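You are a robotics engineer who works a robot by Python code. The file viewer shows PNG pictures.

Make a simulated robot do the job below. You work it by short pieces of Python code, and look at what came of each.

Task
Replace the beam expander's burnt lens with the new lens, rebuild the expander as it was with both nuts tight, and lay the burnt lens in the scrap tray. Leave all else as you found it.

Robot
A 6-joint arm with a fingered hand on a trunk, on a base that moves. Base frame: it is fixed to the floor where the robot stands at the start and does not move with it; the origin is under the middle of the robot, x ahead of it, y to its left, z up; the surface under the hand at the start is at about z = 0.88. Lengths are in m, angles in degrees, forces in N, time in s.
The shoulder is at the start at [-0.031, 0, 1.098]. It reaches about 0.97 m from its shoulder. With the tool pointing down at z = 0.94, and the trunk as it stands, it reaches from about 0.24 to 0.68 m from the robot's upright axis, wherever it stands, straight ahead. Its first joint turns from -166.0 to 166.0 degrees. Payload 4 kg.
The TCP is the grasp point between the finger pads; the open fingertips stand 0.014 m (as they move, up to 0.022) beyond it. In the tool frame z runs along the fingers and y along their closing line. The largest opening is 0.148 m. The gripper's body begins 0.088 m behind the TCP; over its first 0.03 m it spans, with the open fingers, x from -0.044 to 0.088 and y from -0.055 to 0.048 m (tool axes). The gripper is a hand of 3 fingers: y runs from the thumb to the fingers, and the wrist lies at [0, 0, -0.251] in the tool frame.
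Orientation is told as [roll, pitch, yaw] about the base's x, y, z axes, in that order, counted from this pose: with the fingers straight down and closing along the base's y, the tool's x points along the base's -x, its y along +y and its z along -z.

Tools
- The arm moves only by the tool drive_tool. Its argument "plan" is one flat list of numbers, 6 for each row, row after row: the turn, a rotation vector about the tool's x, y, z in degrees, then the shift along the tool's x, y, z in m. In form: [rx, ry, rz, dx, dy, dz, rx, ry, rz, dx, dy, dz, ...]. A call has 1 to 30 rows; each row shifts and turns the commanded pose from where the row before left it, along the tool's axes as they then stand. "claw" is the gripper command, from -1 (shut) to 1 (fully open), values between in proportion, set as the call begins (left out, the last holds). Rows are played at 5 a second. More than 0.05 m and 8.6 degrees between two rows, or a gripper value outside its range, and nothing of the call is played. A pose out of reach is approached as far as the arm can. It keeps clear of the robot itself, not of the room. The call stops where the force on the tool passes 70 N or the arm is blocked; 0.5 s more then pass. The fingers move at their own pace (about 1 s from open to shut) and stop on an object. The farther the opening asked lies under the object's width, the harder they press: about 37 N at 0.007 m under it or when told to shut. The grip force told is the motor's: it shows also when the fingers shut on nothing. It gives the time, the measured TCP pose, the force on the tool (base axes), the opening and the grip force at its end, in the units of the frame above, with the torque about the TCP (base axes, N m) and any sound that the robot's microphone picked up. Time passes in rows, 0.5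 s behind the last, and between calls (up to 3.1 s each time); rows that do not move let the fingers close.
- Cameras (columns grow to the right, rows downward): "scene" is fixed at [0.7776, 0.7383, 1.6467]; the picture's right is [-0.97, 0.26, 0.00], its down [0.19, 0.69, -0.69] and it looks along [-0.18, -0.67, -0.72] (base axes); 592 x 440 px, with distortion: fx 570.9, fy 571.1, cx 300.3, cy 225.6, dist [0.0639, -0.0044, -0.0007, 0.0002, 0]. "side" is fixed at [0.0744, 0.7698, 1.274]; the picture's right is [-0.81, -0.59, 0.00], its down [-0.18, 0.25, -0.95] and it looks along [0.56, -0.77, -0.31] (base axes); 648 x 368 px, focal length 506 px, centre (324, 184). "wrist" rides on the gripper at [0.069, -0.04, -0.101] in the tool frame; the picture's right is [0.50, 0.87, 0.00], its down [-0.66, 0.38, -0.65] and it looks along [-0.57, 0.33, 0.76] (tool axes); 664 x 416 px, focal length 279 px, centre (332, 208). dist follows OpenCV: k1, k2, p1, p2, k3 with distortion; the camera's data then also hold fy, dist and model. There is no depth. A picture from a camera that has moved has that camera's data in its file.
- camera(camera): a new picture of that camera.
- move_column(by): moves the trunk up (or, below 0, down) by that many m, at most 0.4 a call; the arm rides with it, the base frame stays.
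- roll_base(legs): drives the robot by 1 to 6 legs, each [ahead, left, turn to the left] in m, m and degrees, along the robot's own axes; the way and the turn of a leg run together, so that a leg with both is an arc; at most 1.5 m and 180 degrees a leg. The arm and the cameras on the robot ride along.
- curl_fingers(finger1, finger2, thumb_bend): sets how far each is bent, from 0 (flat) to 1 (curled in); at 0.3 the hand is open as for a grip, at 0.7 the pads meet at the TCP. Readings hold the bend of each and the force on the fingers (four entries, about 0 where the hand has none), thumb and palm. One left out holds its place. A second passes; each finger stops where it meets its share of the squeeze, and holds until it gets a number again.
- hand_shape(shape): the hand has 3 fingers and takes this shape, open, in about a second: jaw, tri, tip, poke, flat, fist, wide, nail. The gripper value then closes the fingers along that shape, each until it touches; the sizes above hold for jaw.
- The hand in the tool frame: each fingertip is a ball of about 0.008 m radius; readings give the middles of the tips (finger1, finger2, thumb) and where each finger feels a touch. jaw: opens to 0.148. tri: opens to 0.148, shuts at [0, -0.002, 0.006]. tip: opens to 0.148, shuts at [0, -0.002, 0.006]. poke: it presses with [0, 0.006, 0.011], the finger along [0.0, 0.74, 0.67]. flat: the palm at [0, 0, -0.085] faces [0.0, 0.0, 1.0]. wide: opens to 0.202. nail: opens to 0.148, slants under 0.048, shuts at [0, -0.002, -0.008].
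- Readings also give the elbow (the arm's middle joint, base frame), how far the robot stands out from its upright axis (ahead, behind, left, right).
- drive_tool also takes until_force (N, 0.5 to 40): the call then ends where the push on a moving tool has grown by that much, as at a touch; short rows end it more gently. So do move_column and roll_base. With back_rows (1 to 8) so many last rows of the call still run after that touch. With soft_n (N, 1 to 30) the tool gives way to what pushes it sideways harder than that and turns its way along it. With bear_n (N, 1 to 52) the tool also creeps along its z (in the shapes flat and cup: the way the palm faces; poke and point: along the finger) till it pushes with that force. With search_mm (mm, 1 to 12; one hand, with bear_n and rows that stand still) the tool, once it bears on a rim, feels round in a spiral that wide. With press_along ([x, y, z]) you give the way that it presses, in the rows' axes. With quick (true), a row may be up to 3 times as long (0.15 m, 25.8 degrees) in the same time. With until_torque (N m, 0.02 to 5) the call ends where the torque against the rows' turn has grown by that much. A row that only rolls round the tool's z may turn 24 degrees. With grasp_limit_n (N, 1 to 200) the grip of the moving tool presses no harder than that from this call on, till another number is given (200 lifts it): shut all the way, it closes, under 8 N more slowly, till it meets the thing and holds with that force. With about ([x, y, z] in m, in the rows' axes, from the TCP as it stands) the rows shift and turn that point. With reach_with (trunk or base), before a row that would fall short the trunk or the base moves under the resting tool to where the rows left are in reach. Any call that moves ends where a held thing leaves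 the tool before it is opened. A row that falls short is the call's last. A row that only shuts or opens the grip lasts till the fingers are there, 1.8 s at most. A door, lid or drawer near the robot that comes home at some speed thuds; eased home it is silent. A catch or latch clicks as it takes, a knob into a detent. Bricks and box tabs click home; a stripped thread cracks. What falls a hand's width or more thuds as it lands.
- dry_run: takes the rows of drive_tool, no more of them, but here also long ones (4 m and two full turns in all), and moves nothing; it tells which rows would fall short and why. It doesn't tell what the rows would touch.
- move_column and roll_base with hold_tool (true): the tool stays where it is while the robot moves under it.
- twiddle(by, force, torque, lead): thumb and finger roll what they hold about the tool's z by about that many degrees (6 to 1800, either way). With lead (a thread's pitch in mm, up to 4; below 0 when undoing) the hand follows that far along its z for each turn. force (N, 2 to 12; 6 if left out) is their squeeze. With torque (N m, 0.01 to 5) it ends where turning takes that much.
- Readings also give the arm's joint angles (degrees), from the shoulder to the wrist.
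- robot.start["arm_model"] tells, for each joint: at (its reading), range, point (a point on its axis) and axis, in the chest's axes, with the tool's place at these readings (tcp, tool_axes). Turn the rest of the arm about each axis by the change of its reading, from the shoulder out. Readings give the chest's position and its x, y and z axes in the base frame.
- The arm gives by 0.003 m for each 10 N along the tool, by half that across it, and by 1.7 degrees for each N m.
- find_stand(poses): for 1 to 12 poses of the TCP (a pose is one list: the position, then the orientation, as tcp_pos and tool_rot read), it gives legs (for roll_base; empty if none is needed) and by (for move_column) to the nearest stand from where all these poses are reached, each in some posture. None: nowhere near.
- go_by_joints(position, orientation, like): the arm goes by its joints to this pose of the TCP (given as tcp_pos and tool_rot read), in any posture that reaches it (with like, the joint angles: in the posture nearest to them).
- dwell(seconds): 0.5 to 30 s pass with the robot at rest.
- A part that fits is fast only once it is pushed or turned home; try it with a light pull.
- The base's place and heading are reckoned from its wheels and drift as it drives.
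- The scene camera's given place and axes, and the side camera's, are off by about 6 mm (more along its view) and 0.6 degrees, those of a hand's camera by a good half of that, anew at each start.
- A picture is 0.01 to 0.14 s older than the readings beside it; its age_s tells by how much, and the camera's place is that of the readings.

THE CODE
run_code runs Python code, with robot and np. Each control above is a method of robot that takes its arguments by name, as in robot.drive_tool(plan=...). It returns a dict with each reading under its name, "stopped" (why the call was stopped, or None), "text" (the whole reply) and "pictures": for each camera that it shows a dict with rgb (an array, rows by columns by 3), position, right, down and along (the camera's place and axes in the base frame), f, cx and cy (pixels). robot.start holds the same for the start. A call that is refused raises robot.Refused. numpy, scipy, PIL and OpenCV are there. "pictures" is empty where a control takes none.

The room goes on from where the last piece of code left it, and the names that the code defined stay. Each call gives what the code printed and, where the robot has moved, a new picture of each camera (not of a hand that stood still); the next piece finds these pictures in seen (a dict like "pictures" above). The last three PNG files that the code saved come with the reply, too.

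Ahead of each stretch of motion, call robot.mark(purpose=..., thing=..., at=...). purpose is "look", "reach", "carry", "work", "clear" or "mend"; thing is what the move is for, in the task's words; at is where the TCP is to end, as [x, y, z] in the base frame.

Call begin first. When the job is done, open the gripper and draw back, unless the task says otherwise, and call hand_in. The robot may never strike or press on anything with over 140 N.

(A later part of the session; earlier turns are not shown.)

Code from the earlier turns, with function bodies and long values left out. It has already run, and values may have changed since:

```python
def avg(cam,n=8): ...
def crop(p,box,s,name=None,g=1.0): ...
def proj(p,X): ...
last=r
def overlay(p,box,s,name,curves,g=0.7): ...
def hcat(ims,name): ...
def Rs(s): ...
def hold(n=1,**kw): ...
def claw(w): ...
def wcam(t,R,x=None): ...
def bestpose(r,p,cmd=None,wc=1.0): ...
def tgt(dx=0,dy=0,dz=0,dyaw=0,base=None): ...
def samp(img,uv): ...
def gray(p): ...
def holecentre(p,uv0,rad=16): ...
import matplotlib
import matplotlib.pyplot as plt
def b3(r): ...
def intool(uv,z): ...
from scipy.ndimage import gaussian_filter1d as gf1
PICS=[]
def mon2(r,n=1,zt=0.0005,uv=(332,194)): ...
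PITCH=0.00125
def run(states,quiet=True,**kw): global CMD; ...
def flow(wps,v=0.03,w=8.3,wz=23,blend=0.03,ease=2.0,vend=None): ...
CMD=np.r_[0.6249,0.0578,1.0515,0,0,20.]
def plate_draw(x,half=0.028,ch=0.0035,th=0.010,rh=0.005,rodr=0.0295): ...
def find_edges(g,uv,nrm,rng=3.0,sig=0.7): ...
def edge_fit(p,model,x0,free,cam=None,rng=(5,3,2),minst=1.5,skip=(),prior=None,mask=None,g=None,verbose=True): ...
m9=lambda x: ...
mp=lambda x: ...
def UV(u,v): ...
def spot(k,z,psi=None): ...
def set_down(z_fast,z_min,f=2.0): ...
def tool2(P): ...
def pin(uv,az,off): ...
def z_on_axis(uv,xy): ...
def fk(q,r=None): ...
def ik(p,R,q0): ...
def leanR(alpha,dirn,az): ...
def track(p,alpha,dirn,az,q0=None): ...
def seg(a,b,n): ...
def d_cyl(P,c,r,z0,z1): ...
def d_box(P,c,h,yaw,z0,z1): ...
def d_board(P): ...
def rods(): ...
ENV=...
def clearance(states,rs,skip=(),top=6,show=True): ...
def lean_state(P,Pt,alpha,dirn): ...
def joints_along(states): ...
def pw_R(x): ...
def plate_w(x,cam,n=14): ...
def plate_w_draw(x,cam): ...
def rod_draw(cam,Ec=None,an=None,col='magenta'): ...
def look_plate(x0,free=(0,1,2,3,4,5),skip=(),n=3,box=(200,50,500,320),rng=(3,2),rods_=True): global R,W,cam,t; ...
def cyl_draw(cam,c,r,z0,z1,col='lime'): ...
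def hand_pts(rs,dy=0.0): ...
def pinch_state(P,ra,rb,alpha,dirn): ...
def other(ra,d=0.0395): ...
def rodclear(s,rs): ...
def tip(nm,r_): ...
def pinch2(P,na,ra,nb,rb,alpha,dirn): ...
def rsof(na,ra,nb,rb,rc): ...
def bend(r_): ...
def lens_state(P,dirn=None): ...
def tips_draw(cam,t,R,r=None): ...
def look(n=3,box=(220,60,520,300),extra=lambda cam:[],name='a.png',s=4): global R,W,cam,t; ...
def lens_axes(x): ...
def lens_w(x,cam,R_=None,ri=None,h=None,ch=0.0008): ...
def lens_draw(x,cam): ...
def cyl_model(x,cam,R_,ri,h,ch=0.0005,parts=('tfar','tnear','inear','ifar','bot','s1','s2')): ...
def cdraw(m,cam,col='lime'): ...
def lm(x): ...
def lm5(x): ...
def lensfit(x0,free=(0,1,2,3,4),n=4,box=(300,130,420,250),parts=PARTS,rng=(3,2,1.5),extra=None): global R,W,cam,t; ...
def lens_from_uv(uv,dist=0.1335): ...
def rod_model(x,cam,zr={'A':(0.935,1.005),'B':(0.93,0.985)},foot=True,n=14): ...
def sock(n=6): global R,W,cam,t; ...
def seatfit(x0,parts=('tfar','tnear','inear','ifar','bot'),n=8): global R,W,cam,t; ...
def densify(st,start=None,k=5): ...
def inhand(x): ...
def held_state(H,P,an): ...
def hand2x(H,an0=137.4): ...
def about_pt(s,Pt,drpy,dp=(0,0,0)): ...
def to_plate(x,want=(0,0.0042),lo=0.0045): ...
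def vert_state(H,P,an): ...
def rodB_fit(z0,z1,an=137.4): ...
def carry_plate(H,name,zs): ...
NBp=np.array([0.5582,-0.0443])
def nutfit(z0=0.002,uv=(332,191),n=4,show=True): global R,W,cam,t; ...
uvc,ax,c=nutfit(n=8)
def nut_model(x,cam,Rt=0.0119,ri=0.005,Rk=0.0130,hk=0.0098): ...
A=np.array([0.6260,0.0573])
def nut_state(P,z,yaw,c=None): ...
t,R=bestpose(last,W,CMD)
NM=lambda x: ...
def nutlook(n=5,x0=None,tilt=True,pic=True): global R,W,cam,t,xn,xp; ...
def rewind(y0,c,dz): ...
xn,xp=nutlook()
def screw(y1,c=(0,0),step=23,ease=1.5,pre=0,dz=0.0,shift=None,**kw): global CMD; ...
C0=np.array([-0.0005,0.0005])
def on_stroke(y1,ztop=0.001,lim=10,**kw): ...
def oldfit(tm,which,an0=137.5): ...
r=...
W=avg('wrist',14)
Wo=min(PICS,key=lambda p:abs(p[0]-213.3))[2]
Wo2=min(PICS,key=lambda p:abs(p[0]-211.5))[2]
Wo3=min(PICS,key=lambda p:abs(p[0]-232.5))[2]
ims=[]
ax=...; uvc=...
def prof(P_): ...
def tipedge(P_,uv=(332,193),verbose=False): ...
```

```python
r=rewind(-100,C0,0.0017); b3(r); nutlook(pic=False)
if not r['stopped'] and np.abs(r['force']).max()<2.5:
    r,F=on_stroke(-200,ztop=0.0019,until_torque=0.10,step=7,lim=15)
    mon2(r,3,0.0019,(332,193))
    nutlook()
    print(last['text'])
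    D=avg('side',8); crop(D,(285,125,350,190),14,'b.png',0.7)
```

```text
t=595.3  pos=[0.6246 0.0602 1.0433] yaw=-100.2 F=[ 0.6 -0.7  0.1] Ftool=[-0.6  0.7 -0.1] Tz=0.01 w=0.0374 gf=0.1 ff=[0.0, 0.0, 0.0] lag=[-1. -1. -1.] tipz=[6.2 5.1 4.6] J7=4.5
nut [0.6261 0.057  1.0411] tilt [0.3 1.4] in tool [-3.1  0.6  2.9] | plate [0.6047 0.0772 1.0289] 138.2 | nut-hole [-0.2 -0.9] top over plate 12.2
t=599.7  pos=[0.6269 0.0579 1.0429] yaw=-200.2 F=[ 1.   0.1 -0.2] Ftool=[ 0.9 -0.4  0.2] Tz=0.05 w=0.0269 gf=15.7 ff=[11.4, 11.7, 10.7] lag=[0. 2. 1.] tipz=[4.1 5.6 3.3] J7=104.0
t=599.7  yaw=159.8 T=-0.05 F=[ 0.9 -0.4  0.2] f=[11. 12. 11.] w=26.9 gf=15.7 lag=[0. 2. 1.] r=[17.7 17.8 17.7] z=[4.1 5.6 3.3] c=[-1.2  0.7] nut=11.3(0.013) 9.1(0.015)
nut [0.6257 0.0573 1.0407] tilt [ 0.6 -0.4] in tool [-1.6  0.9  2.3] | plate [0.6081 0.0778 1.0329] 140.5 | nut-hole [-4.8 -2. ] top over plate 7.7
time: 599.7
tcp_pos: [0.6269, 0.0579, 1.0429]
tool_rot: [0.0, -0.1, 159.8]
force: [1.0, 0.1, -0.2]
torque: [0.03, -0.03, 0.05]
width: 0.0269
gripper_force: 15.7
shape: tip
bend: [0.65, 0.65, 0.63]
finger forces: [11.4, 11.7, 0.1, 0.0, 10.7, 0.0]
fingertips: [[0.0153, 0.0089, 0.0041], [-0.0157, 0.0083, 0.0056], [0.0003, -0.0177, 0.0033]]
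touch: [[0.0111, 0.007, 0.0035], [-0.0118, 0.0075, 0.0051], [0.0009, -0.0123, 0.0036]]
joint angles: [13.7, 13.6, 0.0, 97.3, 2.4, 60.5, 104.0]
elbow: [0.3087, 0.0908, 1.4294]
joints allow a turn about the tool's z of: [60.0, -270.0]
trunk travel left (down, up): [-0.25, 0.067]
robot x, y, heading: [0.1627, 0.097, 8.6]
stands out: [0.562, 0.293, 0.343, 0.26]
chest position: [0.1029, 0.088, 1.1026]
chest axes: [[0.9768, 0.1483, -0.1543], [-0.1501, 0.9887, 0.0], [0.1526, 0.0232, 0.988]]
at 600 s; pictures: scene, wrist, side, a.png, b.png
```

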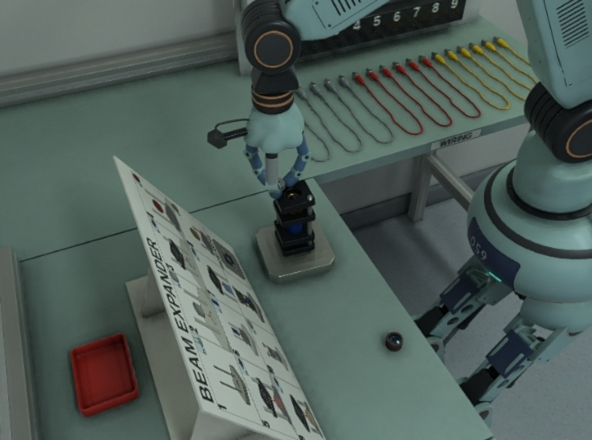

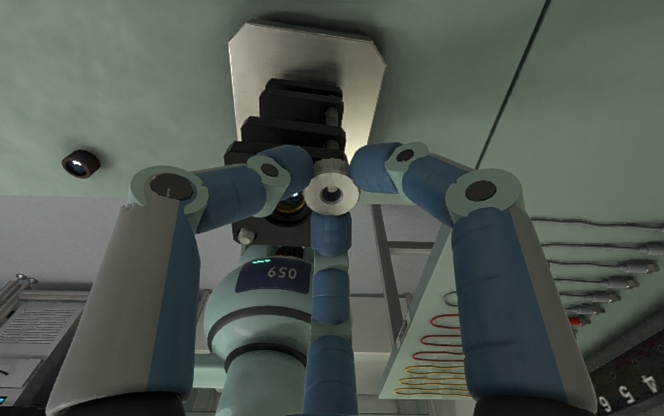

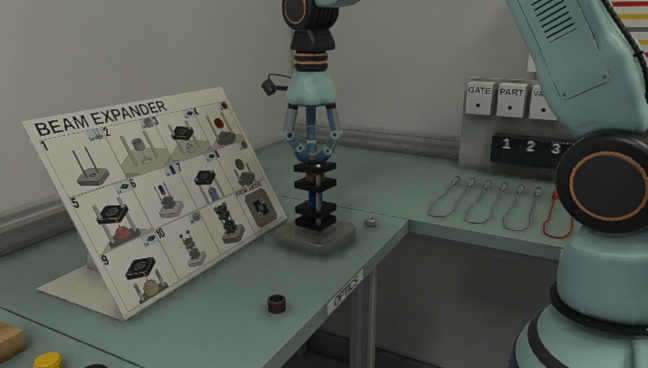

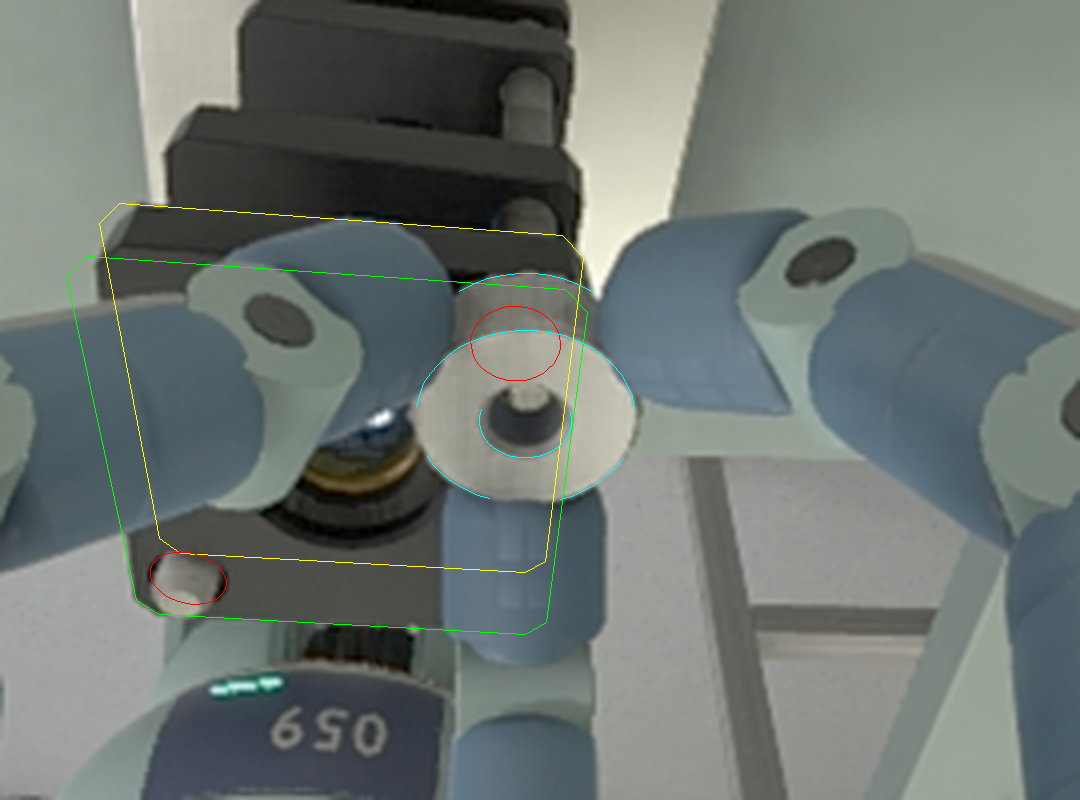

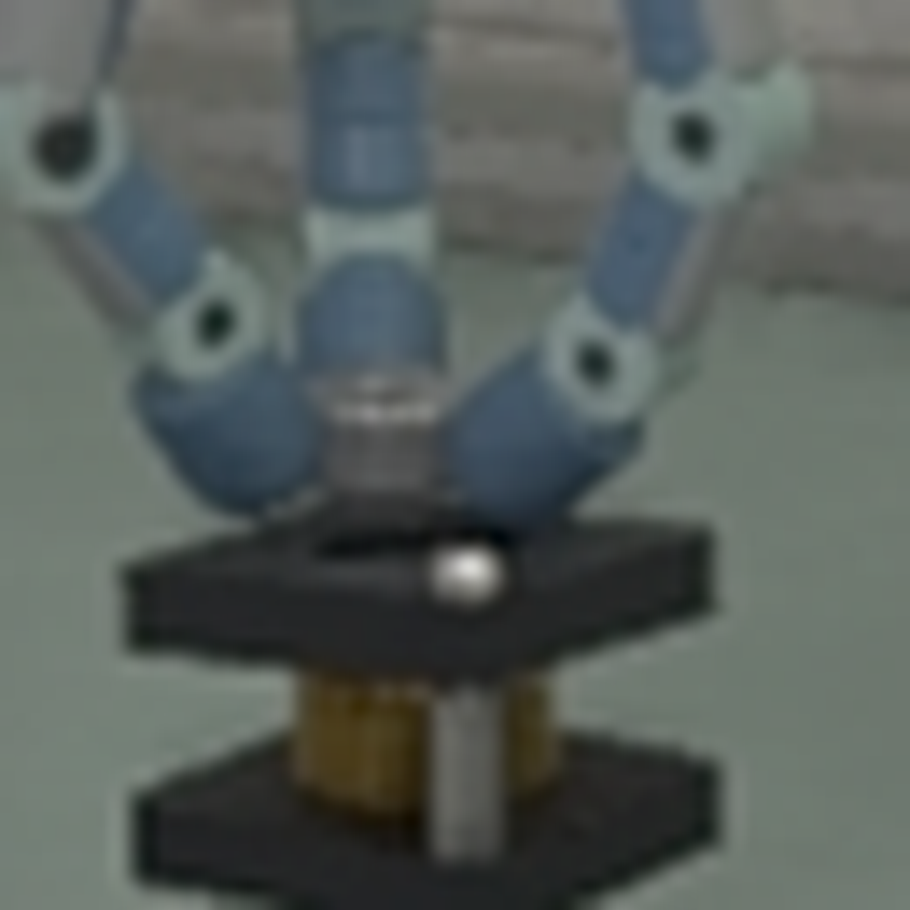

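```python
W=avg('wrist',12); print('tip edge now',tipedge(W))
cin=np.array([-0.0008,0.0007])
robot.mark(purpose='work',thing='nut on the far rod (ease back until the plate lies level)',at=[float(A[0]),float(A[1]),1.0435])
r=screw(50,c=cin,step=22,dz=PITCH*250/360-0.0003,grasp_limit_n=10); b3(r)
nutlook()
D=avg('side',8); crop(D,(285,125,350,190),14,'b.png',0.7)
```

```text
tip edge now (np.float64(-3.07), np.float64(6.38), np.float64(9.4), np.float64(-9.45), np.float64(-12.47))
t=602.7  pos=[0.6259 0.0564 1.0428] yaw=50.1 F=[ 0.5  2.  -0.1] Ftool=[-1.9  0.9  0.1] Tz=-0.01 w=0.0262 gf=9.9 ff=[7.0, 8.3, 5.2] lag=[ 6. -1.  1.] tipz=[4.1 6.  3.3] J7=-146.2
nut [0.6266 0.0583 1.0407] tilt [-0.2  0.9] in tool [-2.   1.6  2.9] | plate [0.6044 0.0763 1.0286] 135.8 | nut-hole [1.5 2.3] top over plate 12.1
at 603 s; pictures: scene, wrist, side, a.png, b.png
```

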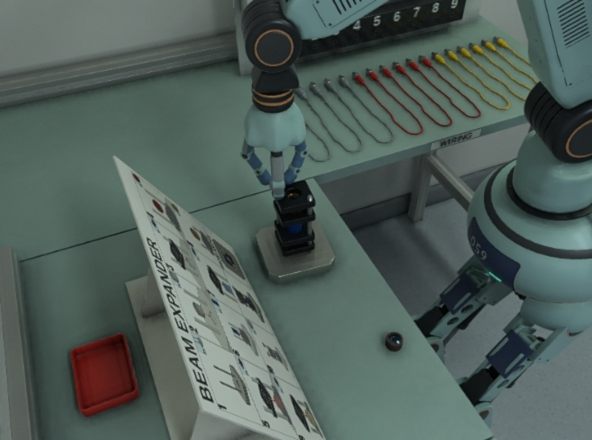

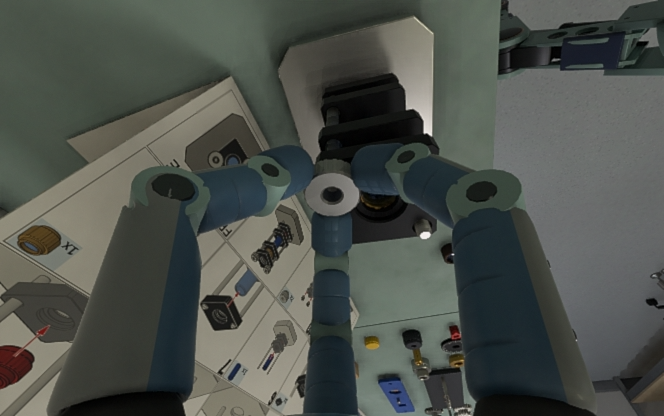

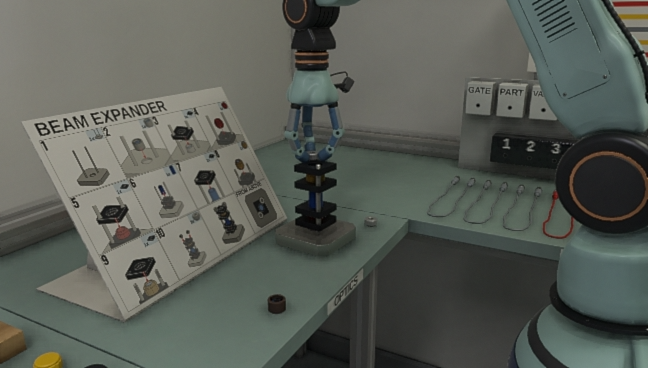

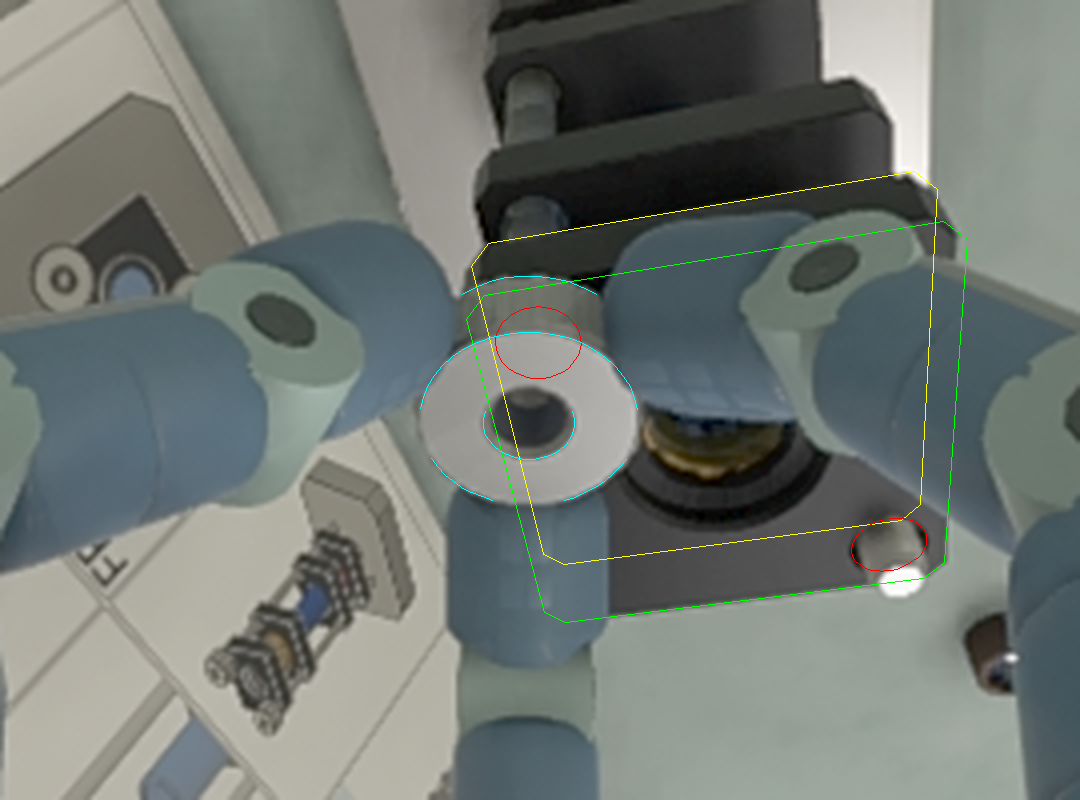

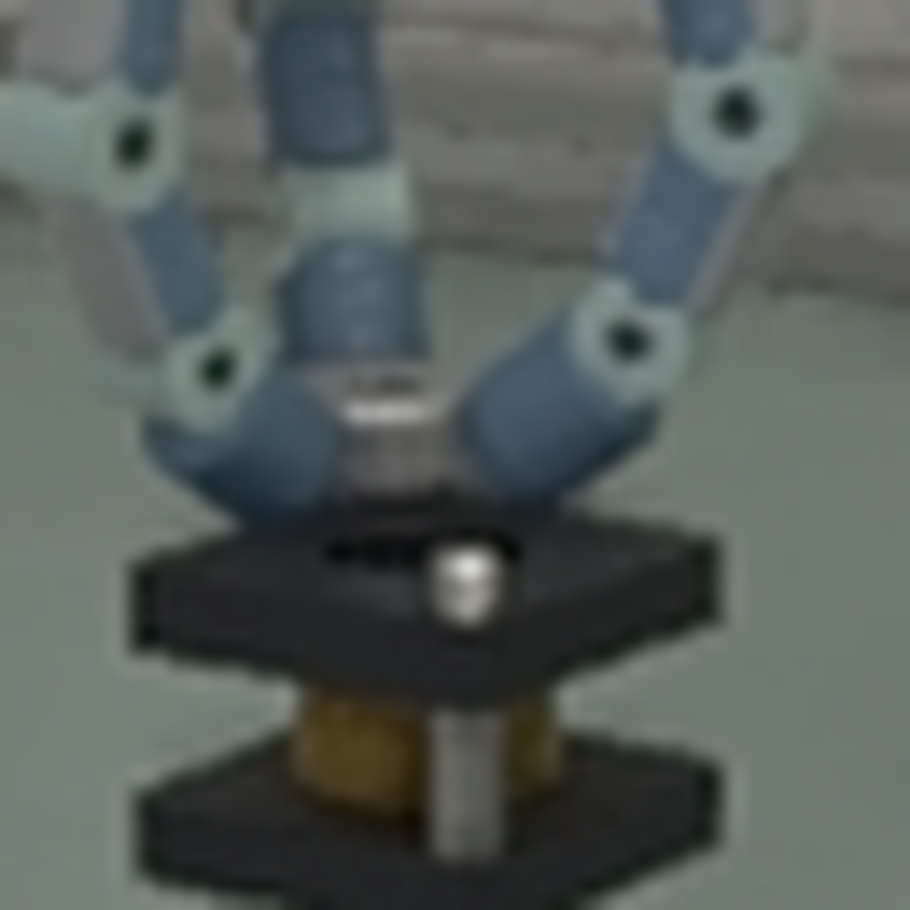

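```python
W=avg('wrist',10); print('tip edge',tipedge(W))
robot.mark(purpose='clear',thing='nut on the far rod',at=[float(CMD[0]),float(CMD[1]),1.075])
r=run([tgt(dz=0.0005),tgt(dz=0.002)],claw=claw(0.042))
u1=tgt(); u1[2]=1.078
u2=np.r_[0.575,-0.025,1.07,0,0,44]
u3=np.r_[NBp+[0.0012,0.0],0.985,0,0,40]
pre=np.r_[NBp+[0.0012,0.0],0.918,0,0,40]
st=flow([u1,u2,u3,pre],v=0.033,blend=[0.012,0.03,0.03])
clearance(densify(st),[0.03]*3)
robot.mark(purpose='reach',thing='nut for the near rod',at=[float(NBp[0]),float(NBp[1]),0.8955])
r=run(st)
print(len(st),r['stopped'],r['tcp_pos'],r['force'],r['width'],r['joint angles'])
W=avg('wrist',6); t,R=bestpose(last,W,CMD); cam=wcam(t,R); print(t-CMD[:3])
uv0=proj(cam,np.array([[*NBp,0.8945]]))[0]; print(uv0)
uvc,ax=holecentre(W,uv0,15); c=intool(uvc,t[2]-0.8945); print(uvc,ax,c,t+R@c)
crop(W,(285,115,380,210),9,'a.png',0.7)
D=avg('side',10); DA1=D; crop(D,(285,125,350,190),14,'b.png',0.7)
```

```text
tip edge (np.float64(-3.81), np.float64(6.27), np.float64(9.26), np.float64(-10.08), np.float64(-13.07))
[('f2-stack', np.float64(5.3), 0), ('f1-stack', np.float64(6.1), 0), ('f2-rodA', np.float64(15.7), 0), ('th-stack', np.float64(17.8), 0), ('f1-rodA', np.float64(19.3), 0), ('th-rodA', np.float64(22.5), 0)]
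10 None [0.5557, -0.0433, 0.9179] [0.1, -0.9, 0.1] 0.0412 [27.2, 18.8, 0.0, 114.9, 5.9, 38.7, -152.7]
[-0.0025  0.001   0.0003]
328.2905689180435
Traceback (most recent call last):
  File "code233", line 15, in <module>
    uvc,ax=holecentre(W,uv0,15); c=intool(uvc,t[2]-0.8945); print(uvc,ax,c,t+R@c)
           ~~~~~~~~~~^^^^^^^^^^
  File "code24", line 6, in holecentre
    g=gray(p); u0,v0=uv0
               ^^^^^
TypeError: cannot unpack non-iterable numpy.float64 object
at 607 s; pictures: scene, wrist, side
```

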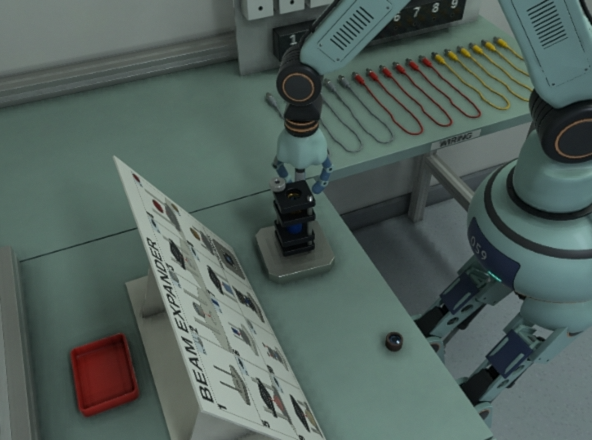

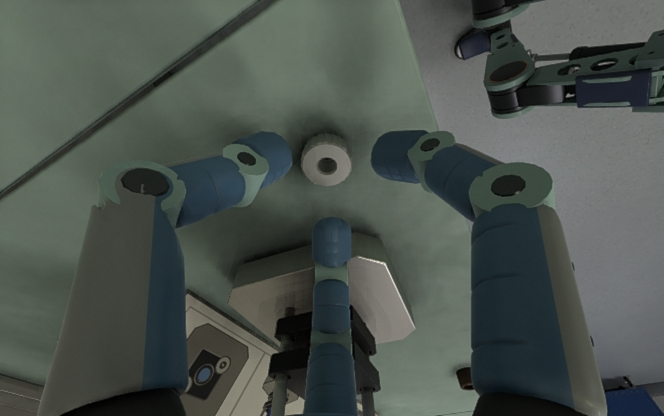

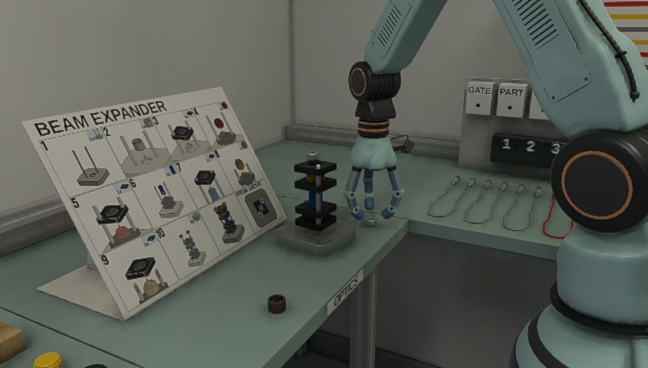

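```python
D=avg('side',10); DA1=D; crop(D,(285,125,350,190),14,'b.png',0.7)
uvc,ax=holecentre(W,(327,165),14); c=intool(uvc,t[2]-0.8945); print(uvc,ax,c,t+R@c)
sh=R@np.array([c[0]+0.0004,c[1]-0.0004,0])
sts=[tgt(dx=sh[0]*min(1,(i+1)/2),dy=sh[1]*min(1,(i+1)/2),dz=-d) for i,d in enumerate((0.003,0.008,0.013,0.017,0.019,0.0205,0.0215,0.0225,0.0235,0.0245,0.0255))]
r=run(sts,until_force=2.0)
print(r['stopped'],r['tcp_pos'],r['force'],r['width'],r['finger forces'],r.get('touch'))
uvc,ax,c=nutfit(0.001,(332,193))
if np.hypot(c[0],c[1])<0.0025:
    r=hold(3,claw=claw(0.015),grasp_limit_n=9)
    print(r['stopped'],r['tcp_pos'],r['force'],r['width'],r['finger forces'],r['fingertips'],r.get('touch'))
    uvc,ax,c=nutfit(0.001,(332,194),n=8)
    NM=lambda x:nut_model(x[:5],cam,0.0120,0.00505,0.0129,0.0098)
    xn=edge_fit(W,NM,[*(t+R@c),0,0],[0,1,2,3,4],cam=cam,rng=(2,1.5),minst=1.0); print(np.round(xn,4),R.T@(xn[:3]-t))
```

```text
[327.0302 166.1808] (18.010486602783203, 20.85907554626465) [-0.0014 -0.0018  0.0238] [ 0.559  -0.0438  0.8945]
resynced [ 0.5616 -0.0454  0.895   0.      0.     40.    ]
stopped in row 11: the force on the tool changed by as much as was asked; the commanded pose now lies on the row's line, as far along as the tool got [0.5583, -0.0438, 0.895] [0.5, -0.6, 0.1] 0.0424 [0.0, 0.0, 0.0, 0.0, 0.1, 0.0] None
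hole [335.  192.5] [19.2 24.1] c [1.5 0.9 1. ] depth from size 116.0 vs 119.6
None [0.5585, -0.0438, 0.8949] [-0.1, 0.5, 0.0] 0.0238 [6.2, 6.1, 0.0, 0.0, 6.0, 0.0] [[0.0163, 0.0097, 0.0061], [-0.0164, 0.0095, 0.0056], [-0.0008, -0.018, 0.0052]] [[0.0114, 0.0062, 0.0055], [-0.0127, 0.0064, 0.0048], [-0.0009, -0.0133, 0.0047]]
hole [332.3 195.8] [18.9 23.9] c [-0.7  0.8  1. ] depth from size 116.7 vs 120.8
fit n 68 med 0.11 in 1.0 {'tnear': (22, 0.0), 'tfar1': (8, -0.1), 'tfar2': (8, -0.0), 'hole': (20, 0.1), 'bot': (10, -0.1)}
[ 0.5606 -0.0426  0.8934  0.1692 -1.0962] [-0.0016  0.0012  0.002 ]
at 610 s; pictures: scene, wrist, side, b.png, a.png
```

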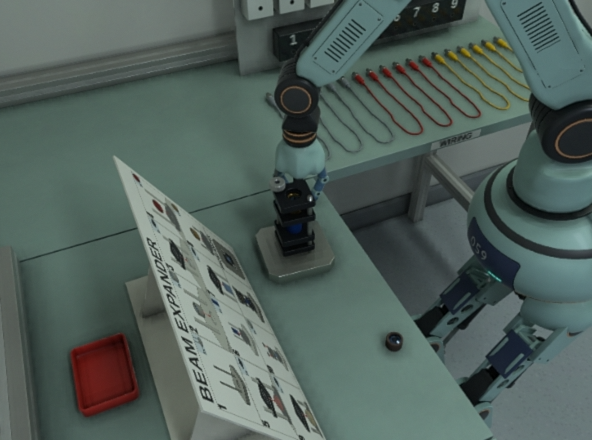

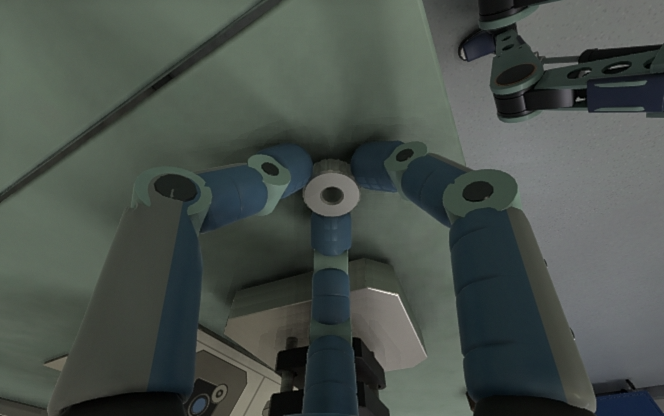

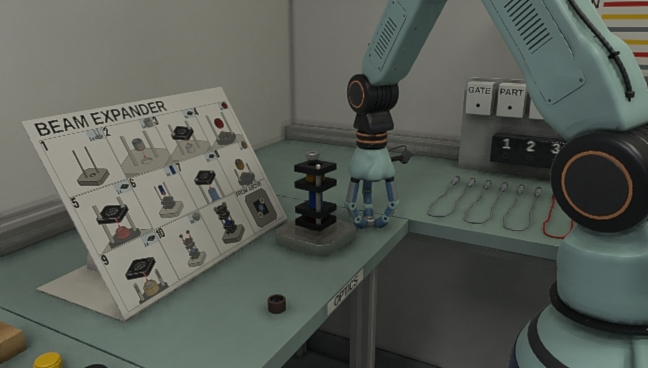

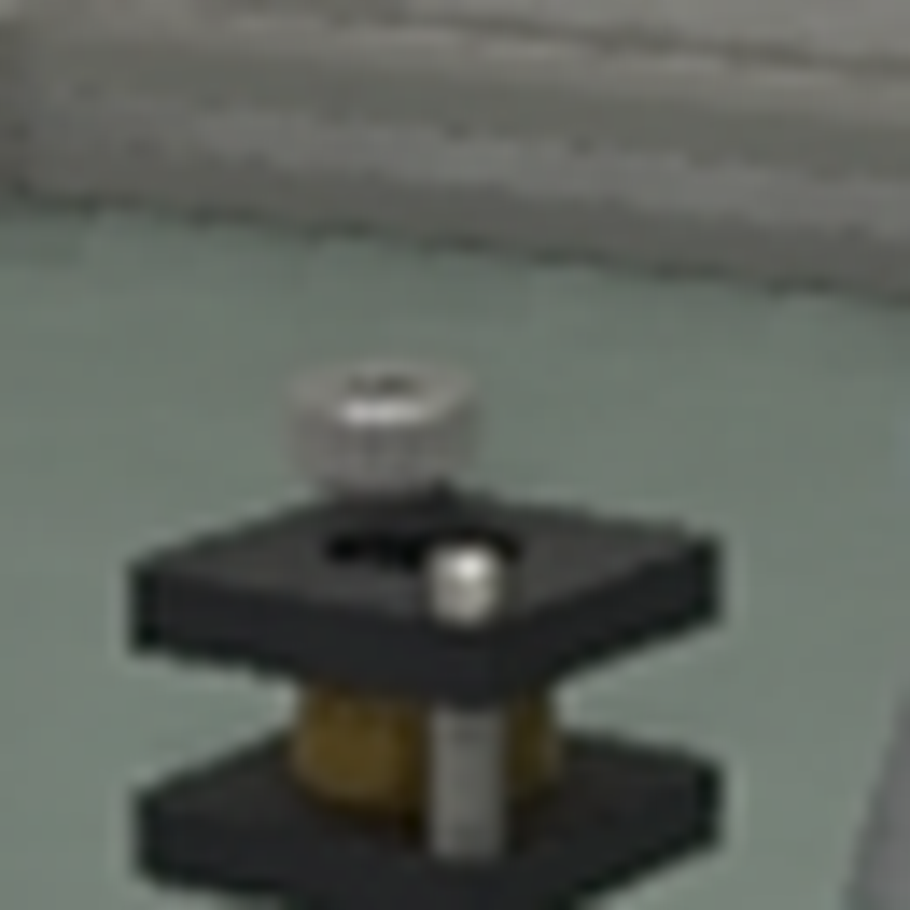

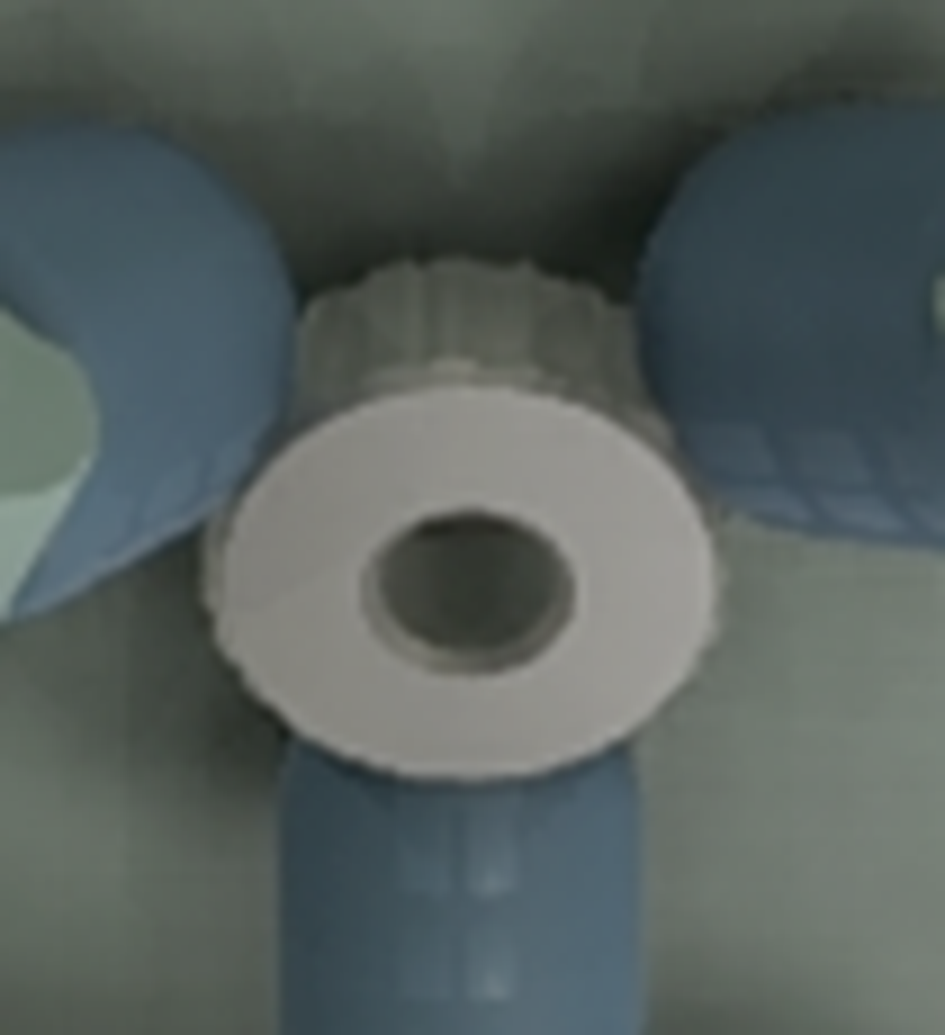

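```python
NC=np.array([-0.001,0.001,0.0012])
A=np.array([0.6262,0.0578]); B=np.array([0.5836,0.0971])
hv=nut_state(B+[0.0018,-0.0013],1.066,64)
u1=tgt(dz=0.09,dyaw=4); u2=np.r_[0.566,-0.005,1.080,0,0,52]; u3=hv.copy(); u3[2]=1.079
st=[tgt(dz=0.004)]+flow([u1,u2,u3,hv],v=0.032,blend=[0.03,0.03,0.01])
ENV['nutA']=lambda P:d_cyl(P,A,0.013,1.027,1.042)
clearance(densify(st),[0.02]*3)
robot.mark(purpose='carry',thing='nut for the near rod',at=[float(B[0]),float(B[1]),1.046])
r=run(st)
print(len(st),r['stopped'],r['tcp_pos'],r['force'],r['width'],r['finger forces'],r['joint angles'])
W=avg('wrist',8); t,R=bestpose(last,W,CMD); cam=wcam(t,R); print(t-CMD[:3])
xp=edge_fit(W,lambda x:plate_w(x,cam),[0.605,0.077,1.0278,0,0,137.2],[0,1,2,5],cam=cam,rng=(4,3,2,1.5)); print(xp)
u=np.array([np.cos(np.radians(xp[5])),np.sin(np.radians(xp[5]))]); print('holes',xp[:2]-0.029*u,xp[:2]+0.029*u)
NM=lambda x:nut_model(x[:5],cam,0.0120,0.00505,0.0129,0.0098)
xn=edge_fit(W,NM,[*(t+R@NC),0,0],[0,1,2],cam=cam,rng=(2,1.5),minst=1.0); print(np.round(xn,4),R.T@(xn[:3]-t))
overlay(W,(200,60,400,230),6,'a.png',plate_w_draw(xp,cam)+cdraw(NM(xn),cam,'cyan')+cyl_draw(cam,xp[:2]+0.029*u,0.004,xp[2],1.035,'magenta'),0.6)
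```

```text
[('f1-table', np.float64(0.8), 0), ('f2-table', np.float64(0.8), 0), ('th-table', np.float64(0.8), 0), ('f2-rodB', np.float64(21.0), 59), ('th-nutA', np.float64(21.0), 59), ('f1-rodB', np.float64(22.4), 59)]
12 None [0.5841, 0.0952, 1.0645] [-0.2, -0.3, -0.3] 0.0244 [7.0, 7.6, 0.1, 0.0, 7.6, 0.0] [9.1, 6.1, 0.0, 104.4, 1.5, 60.9, -154.5]
[-0.0012  0.0003 -0.0009]
fit n 68 med 0.27 in 0.85 {'t0': (0, None), 't1': (14, 0.0), 'tn2': (3, -0.2), 'b2': (3, -0.1), 'tn3': (14, 0.4), 'b3': (14, -0.4), 't4': (0, None), 't5': (12, -0.1), 't6': (3, 0.1), 't7': (5, 0.9)}
[  0.6043   0.0772   1.0292   0.       0.     137.0076]
holes [0.6255 0.0574] [0.5831 0.097 ]
fit n 68 med 0.18 in 0.99 {'tnear': (22, 0.1), 'tfar1': (8, -0.1), 'tfar2': (8, 0.0), 'hole': (20, 0.1), 'bot': (10, -0.3)}
[0.5847 0.0963 1.0643 0.     0.    ] [-0.0013  0.0005  0.0008]
at 613 s; pictures: scene, wrist, side, a.png
```

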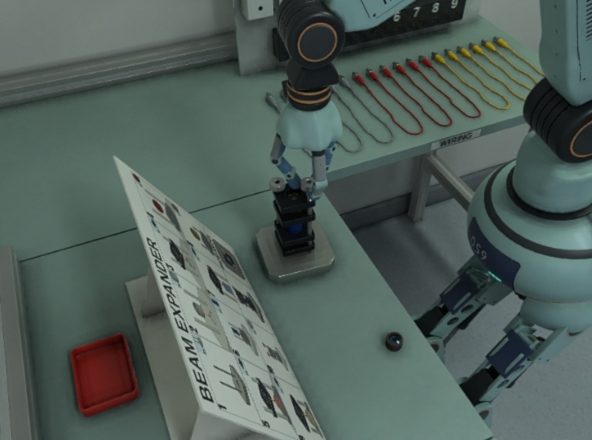

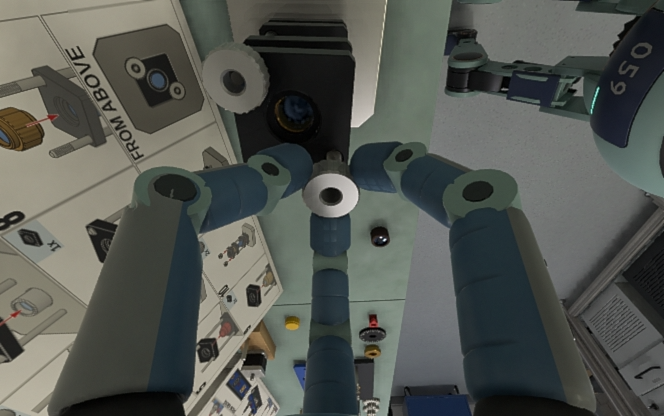

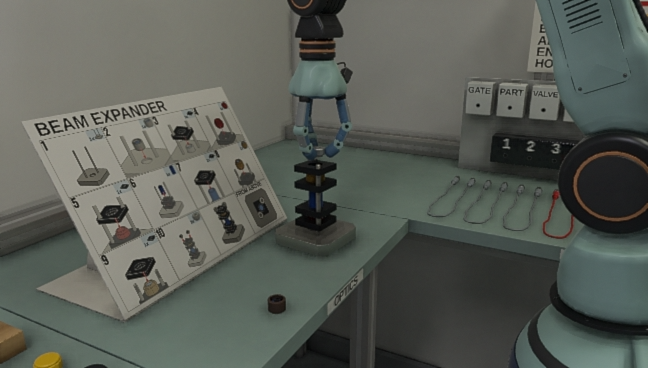

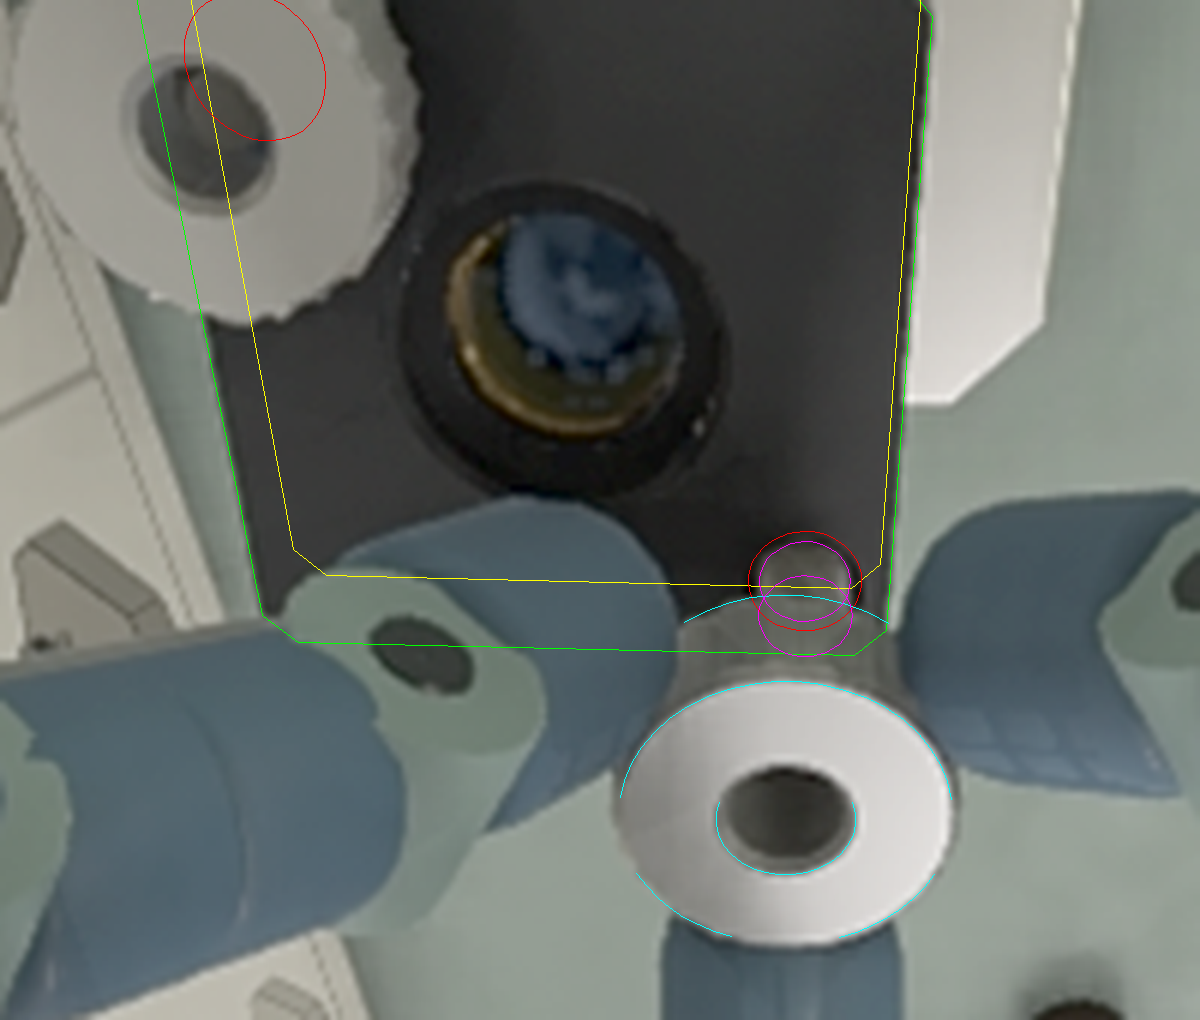

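```python
z0=CMD[2]
r=run([tgt(dx=-0.0014,dy=0.001,dz=-d) for d in (0.003,0.007,0.011,0.0135,0.015,0.0162,0.0174,0.0186,0.0198,0.021)],until_force=2.0)
print(r['stopped'],CMD[2]-z0); b3(r)
xn,xp=nutlook()
D=avg('side',8); crop(D,(285,125,350,190),14,'b.png',0.7)
```

```text
resynced [ 0.5845  0.0955  1.0493  0.      0.     64.    ]
stopped in row 9: the force on the tool changed by as much as was asked; the commanded pose now lies on the row's line, as far along as the tool got -0.01670000000000016
t=615.6 stopped in row 9: the force on the tool changed by as much as was asked; the commanded pose now lies on the row's line, as far along as the tool got pos=[0.5829 0.0964 1.0493] yaw=63.3 F=[-1.8  0.3 -0.7] Ftool=[0.5 1.7 0.7] Tz=0.02 w=0.0243 gf=9.4 ff=[7.2, 7.2, 7.4] lag=[-4. -2. -3.] tipz=[5.3 4.8 5.2] J7=-154.3
nut [0.5832 0.0972 1.0485] tilt [ 1.5 -0.6] in tool [-1.   0.6  0.6] | plate [0.6041 0.0765 1.0294] 137.1 | nut-hole [0.3 0.9] top over plate 19.1
at 616 s; pictures: scene, wrist, side, a.png, b.png
```

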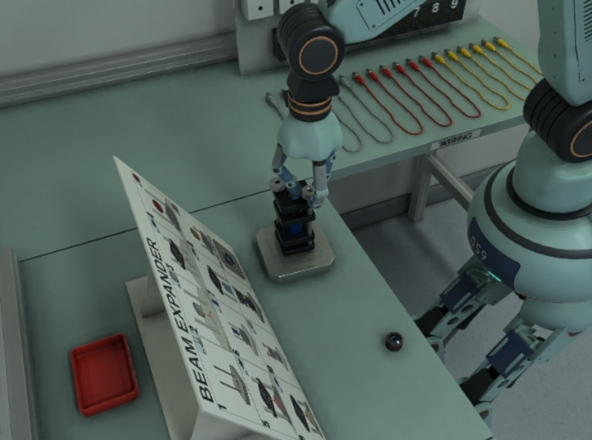

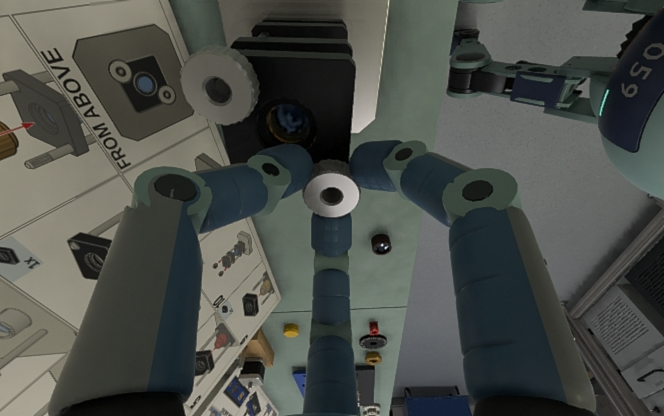

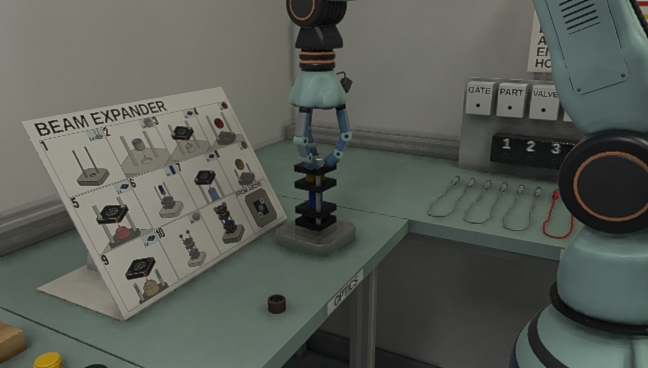

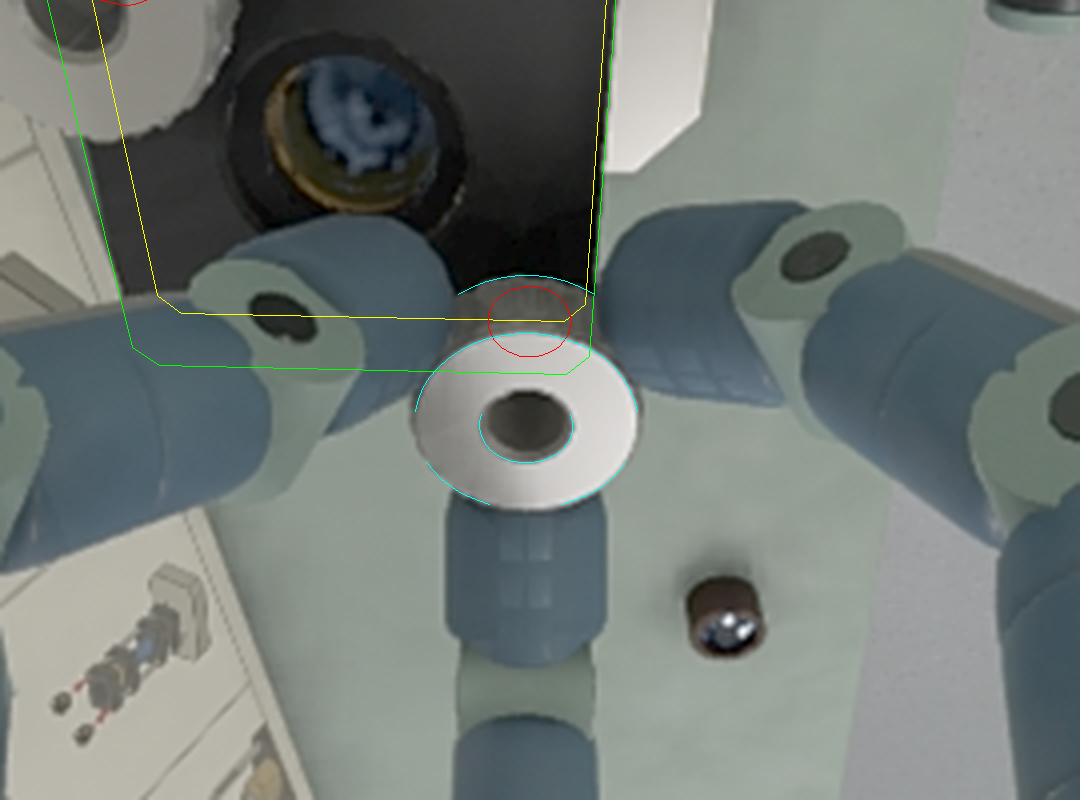

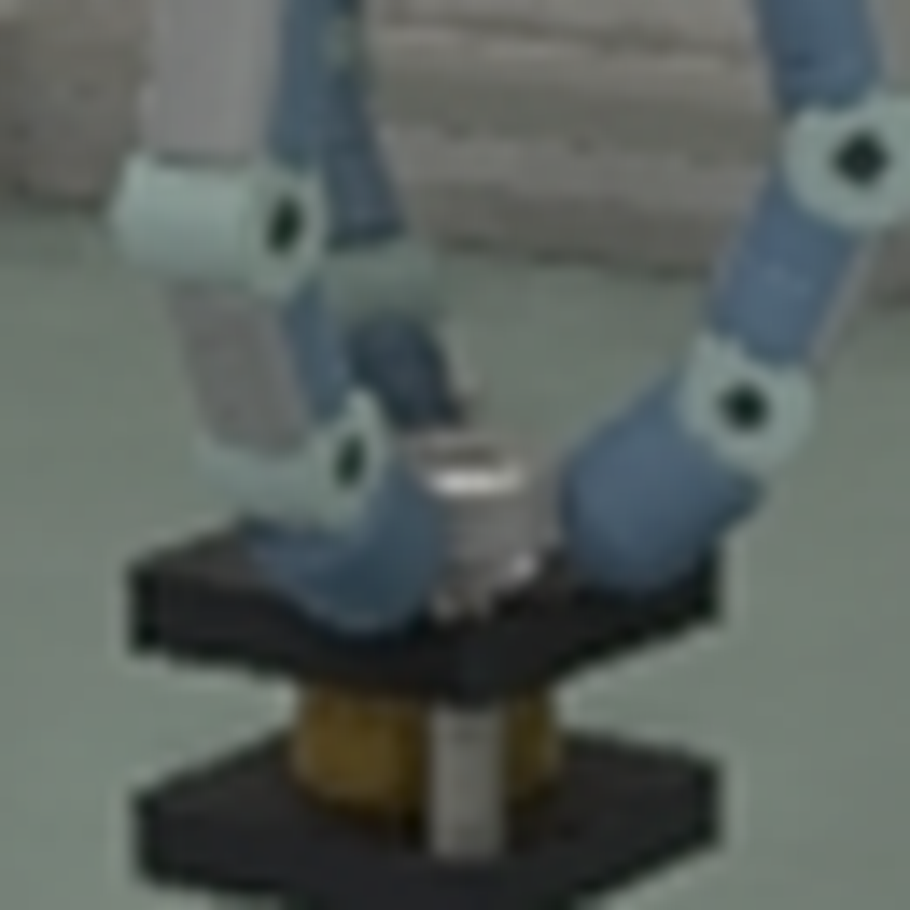

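```python
robot.mark(purpose='work',thing='nut on the near rod (screw on)',at=[float(B[0]),float(B[1]),1.041])
sh=Rs(CMD).T@np.array([-0.0007,0.0,0.0])
r=screw(-244,c=(-0.0006,0.0005),bear_n=2.5,step=20,pre=3,shift=sh); b3(r)
xn,xp=nutlook()
D=avg('side',8); crop(D,(285,125,350,190),14,'b.png',0.7)
```

```text
t=620.0  pos=[0.5826 0.0993 1.0453] yaw=-244.4 F=[-0.4 -3.3  2.2] Ftool=[ 2.8  1.8 -2.2] Tz=0.02 w=0.0245 gf=8.6 ff=[8.1, 6.8, 7.1] lag=[-1.  2. -3.] tipz=[4.6 5.  5.2] J7=153.9
nut [0.5821 0.0987 1.0446] tilt [0.2 0.3] in tool [-1.6  1.3  0.9] | plate [0.6047 0.0781 1.0288] 137.2 | nut-hole [-1.3  0.9] top over plate 15.8
at 620 s; pictures: scene, wrist, side, a.png, b.png
```

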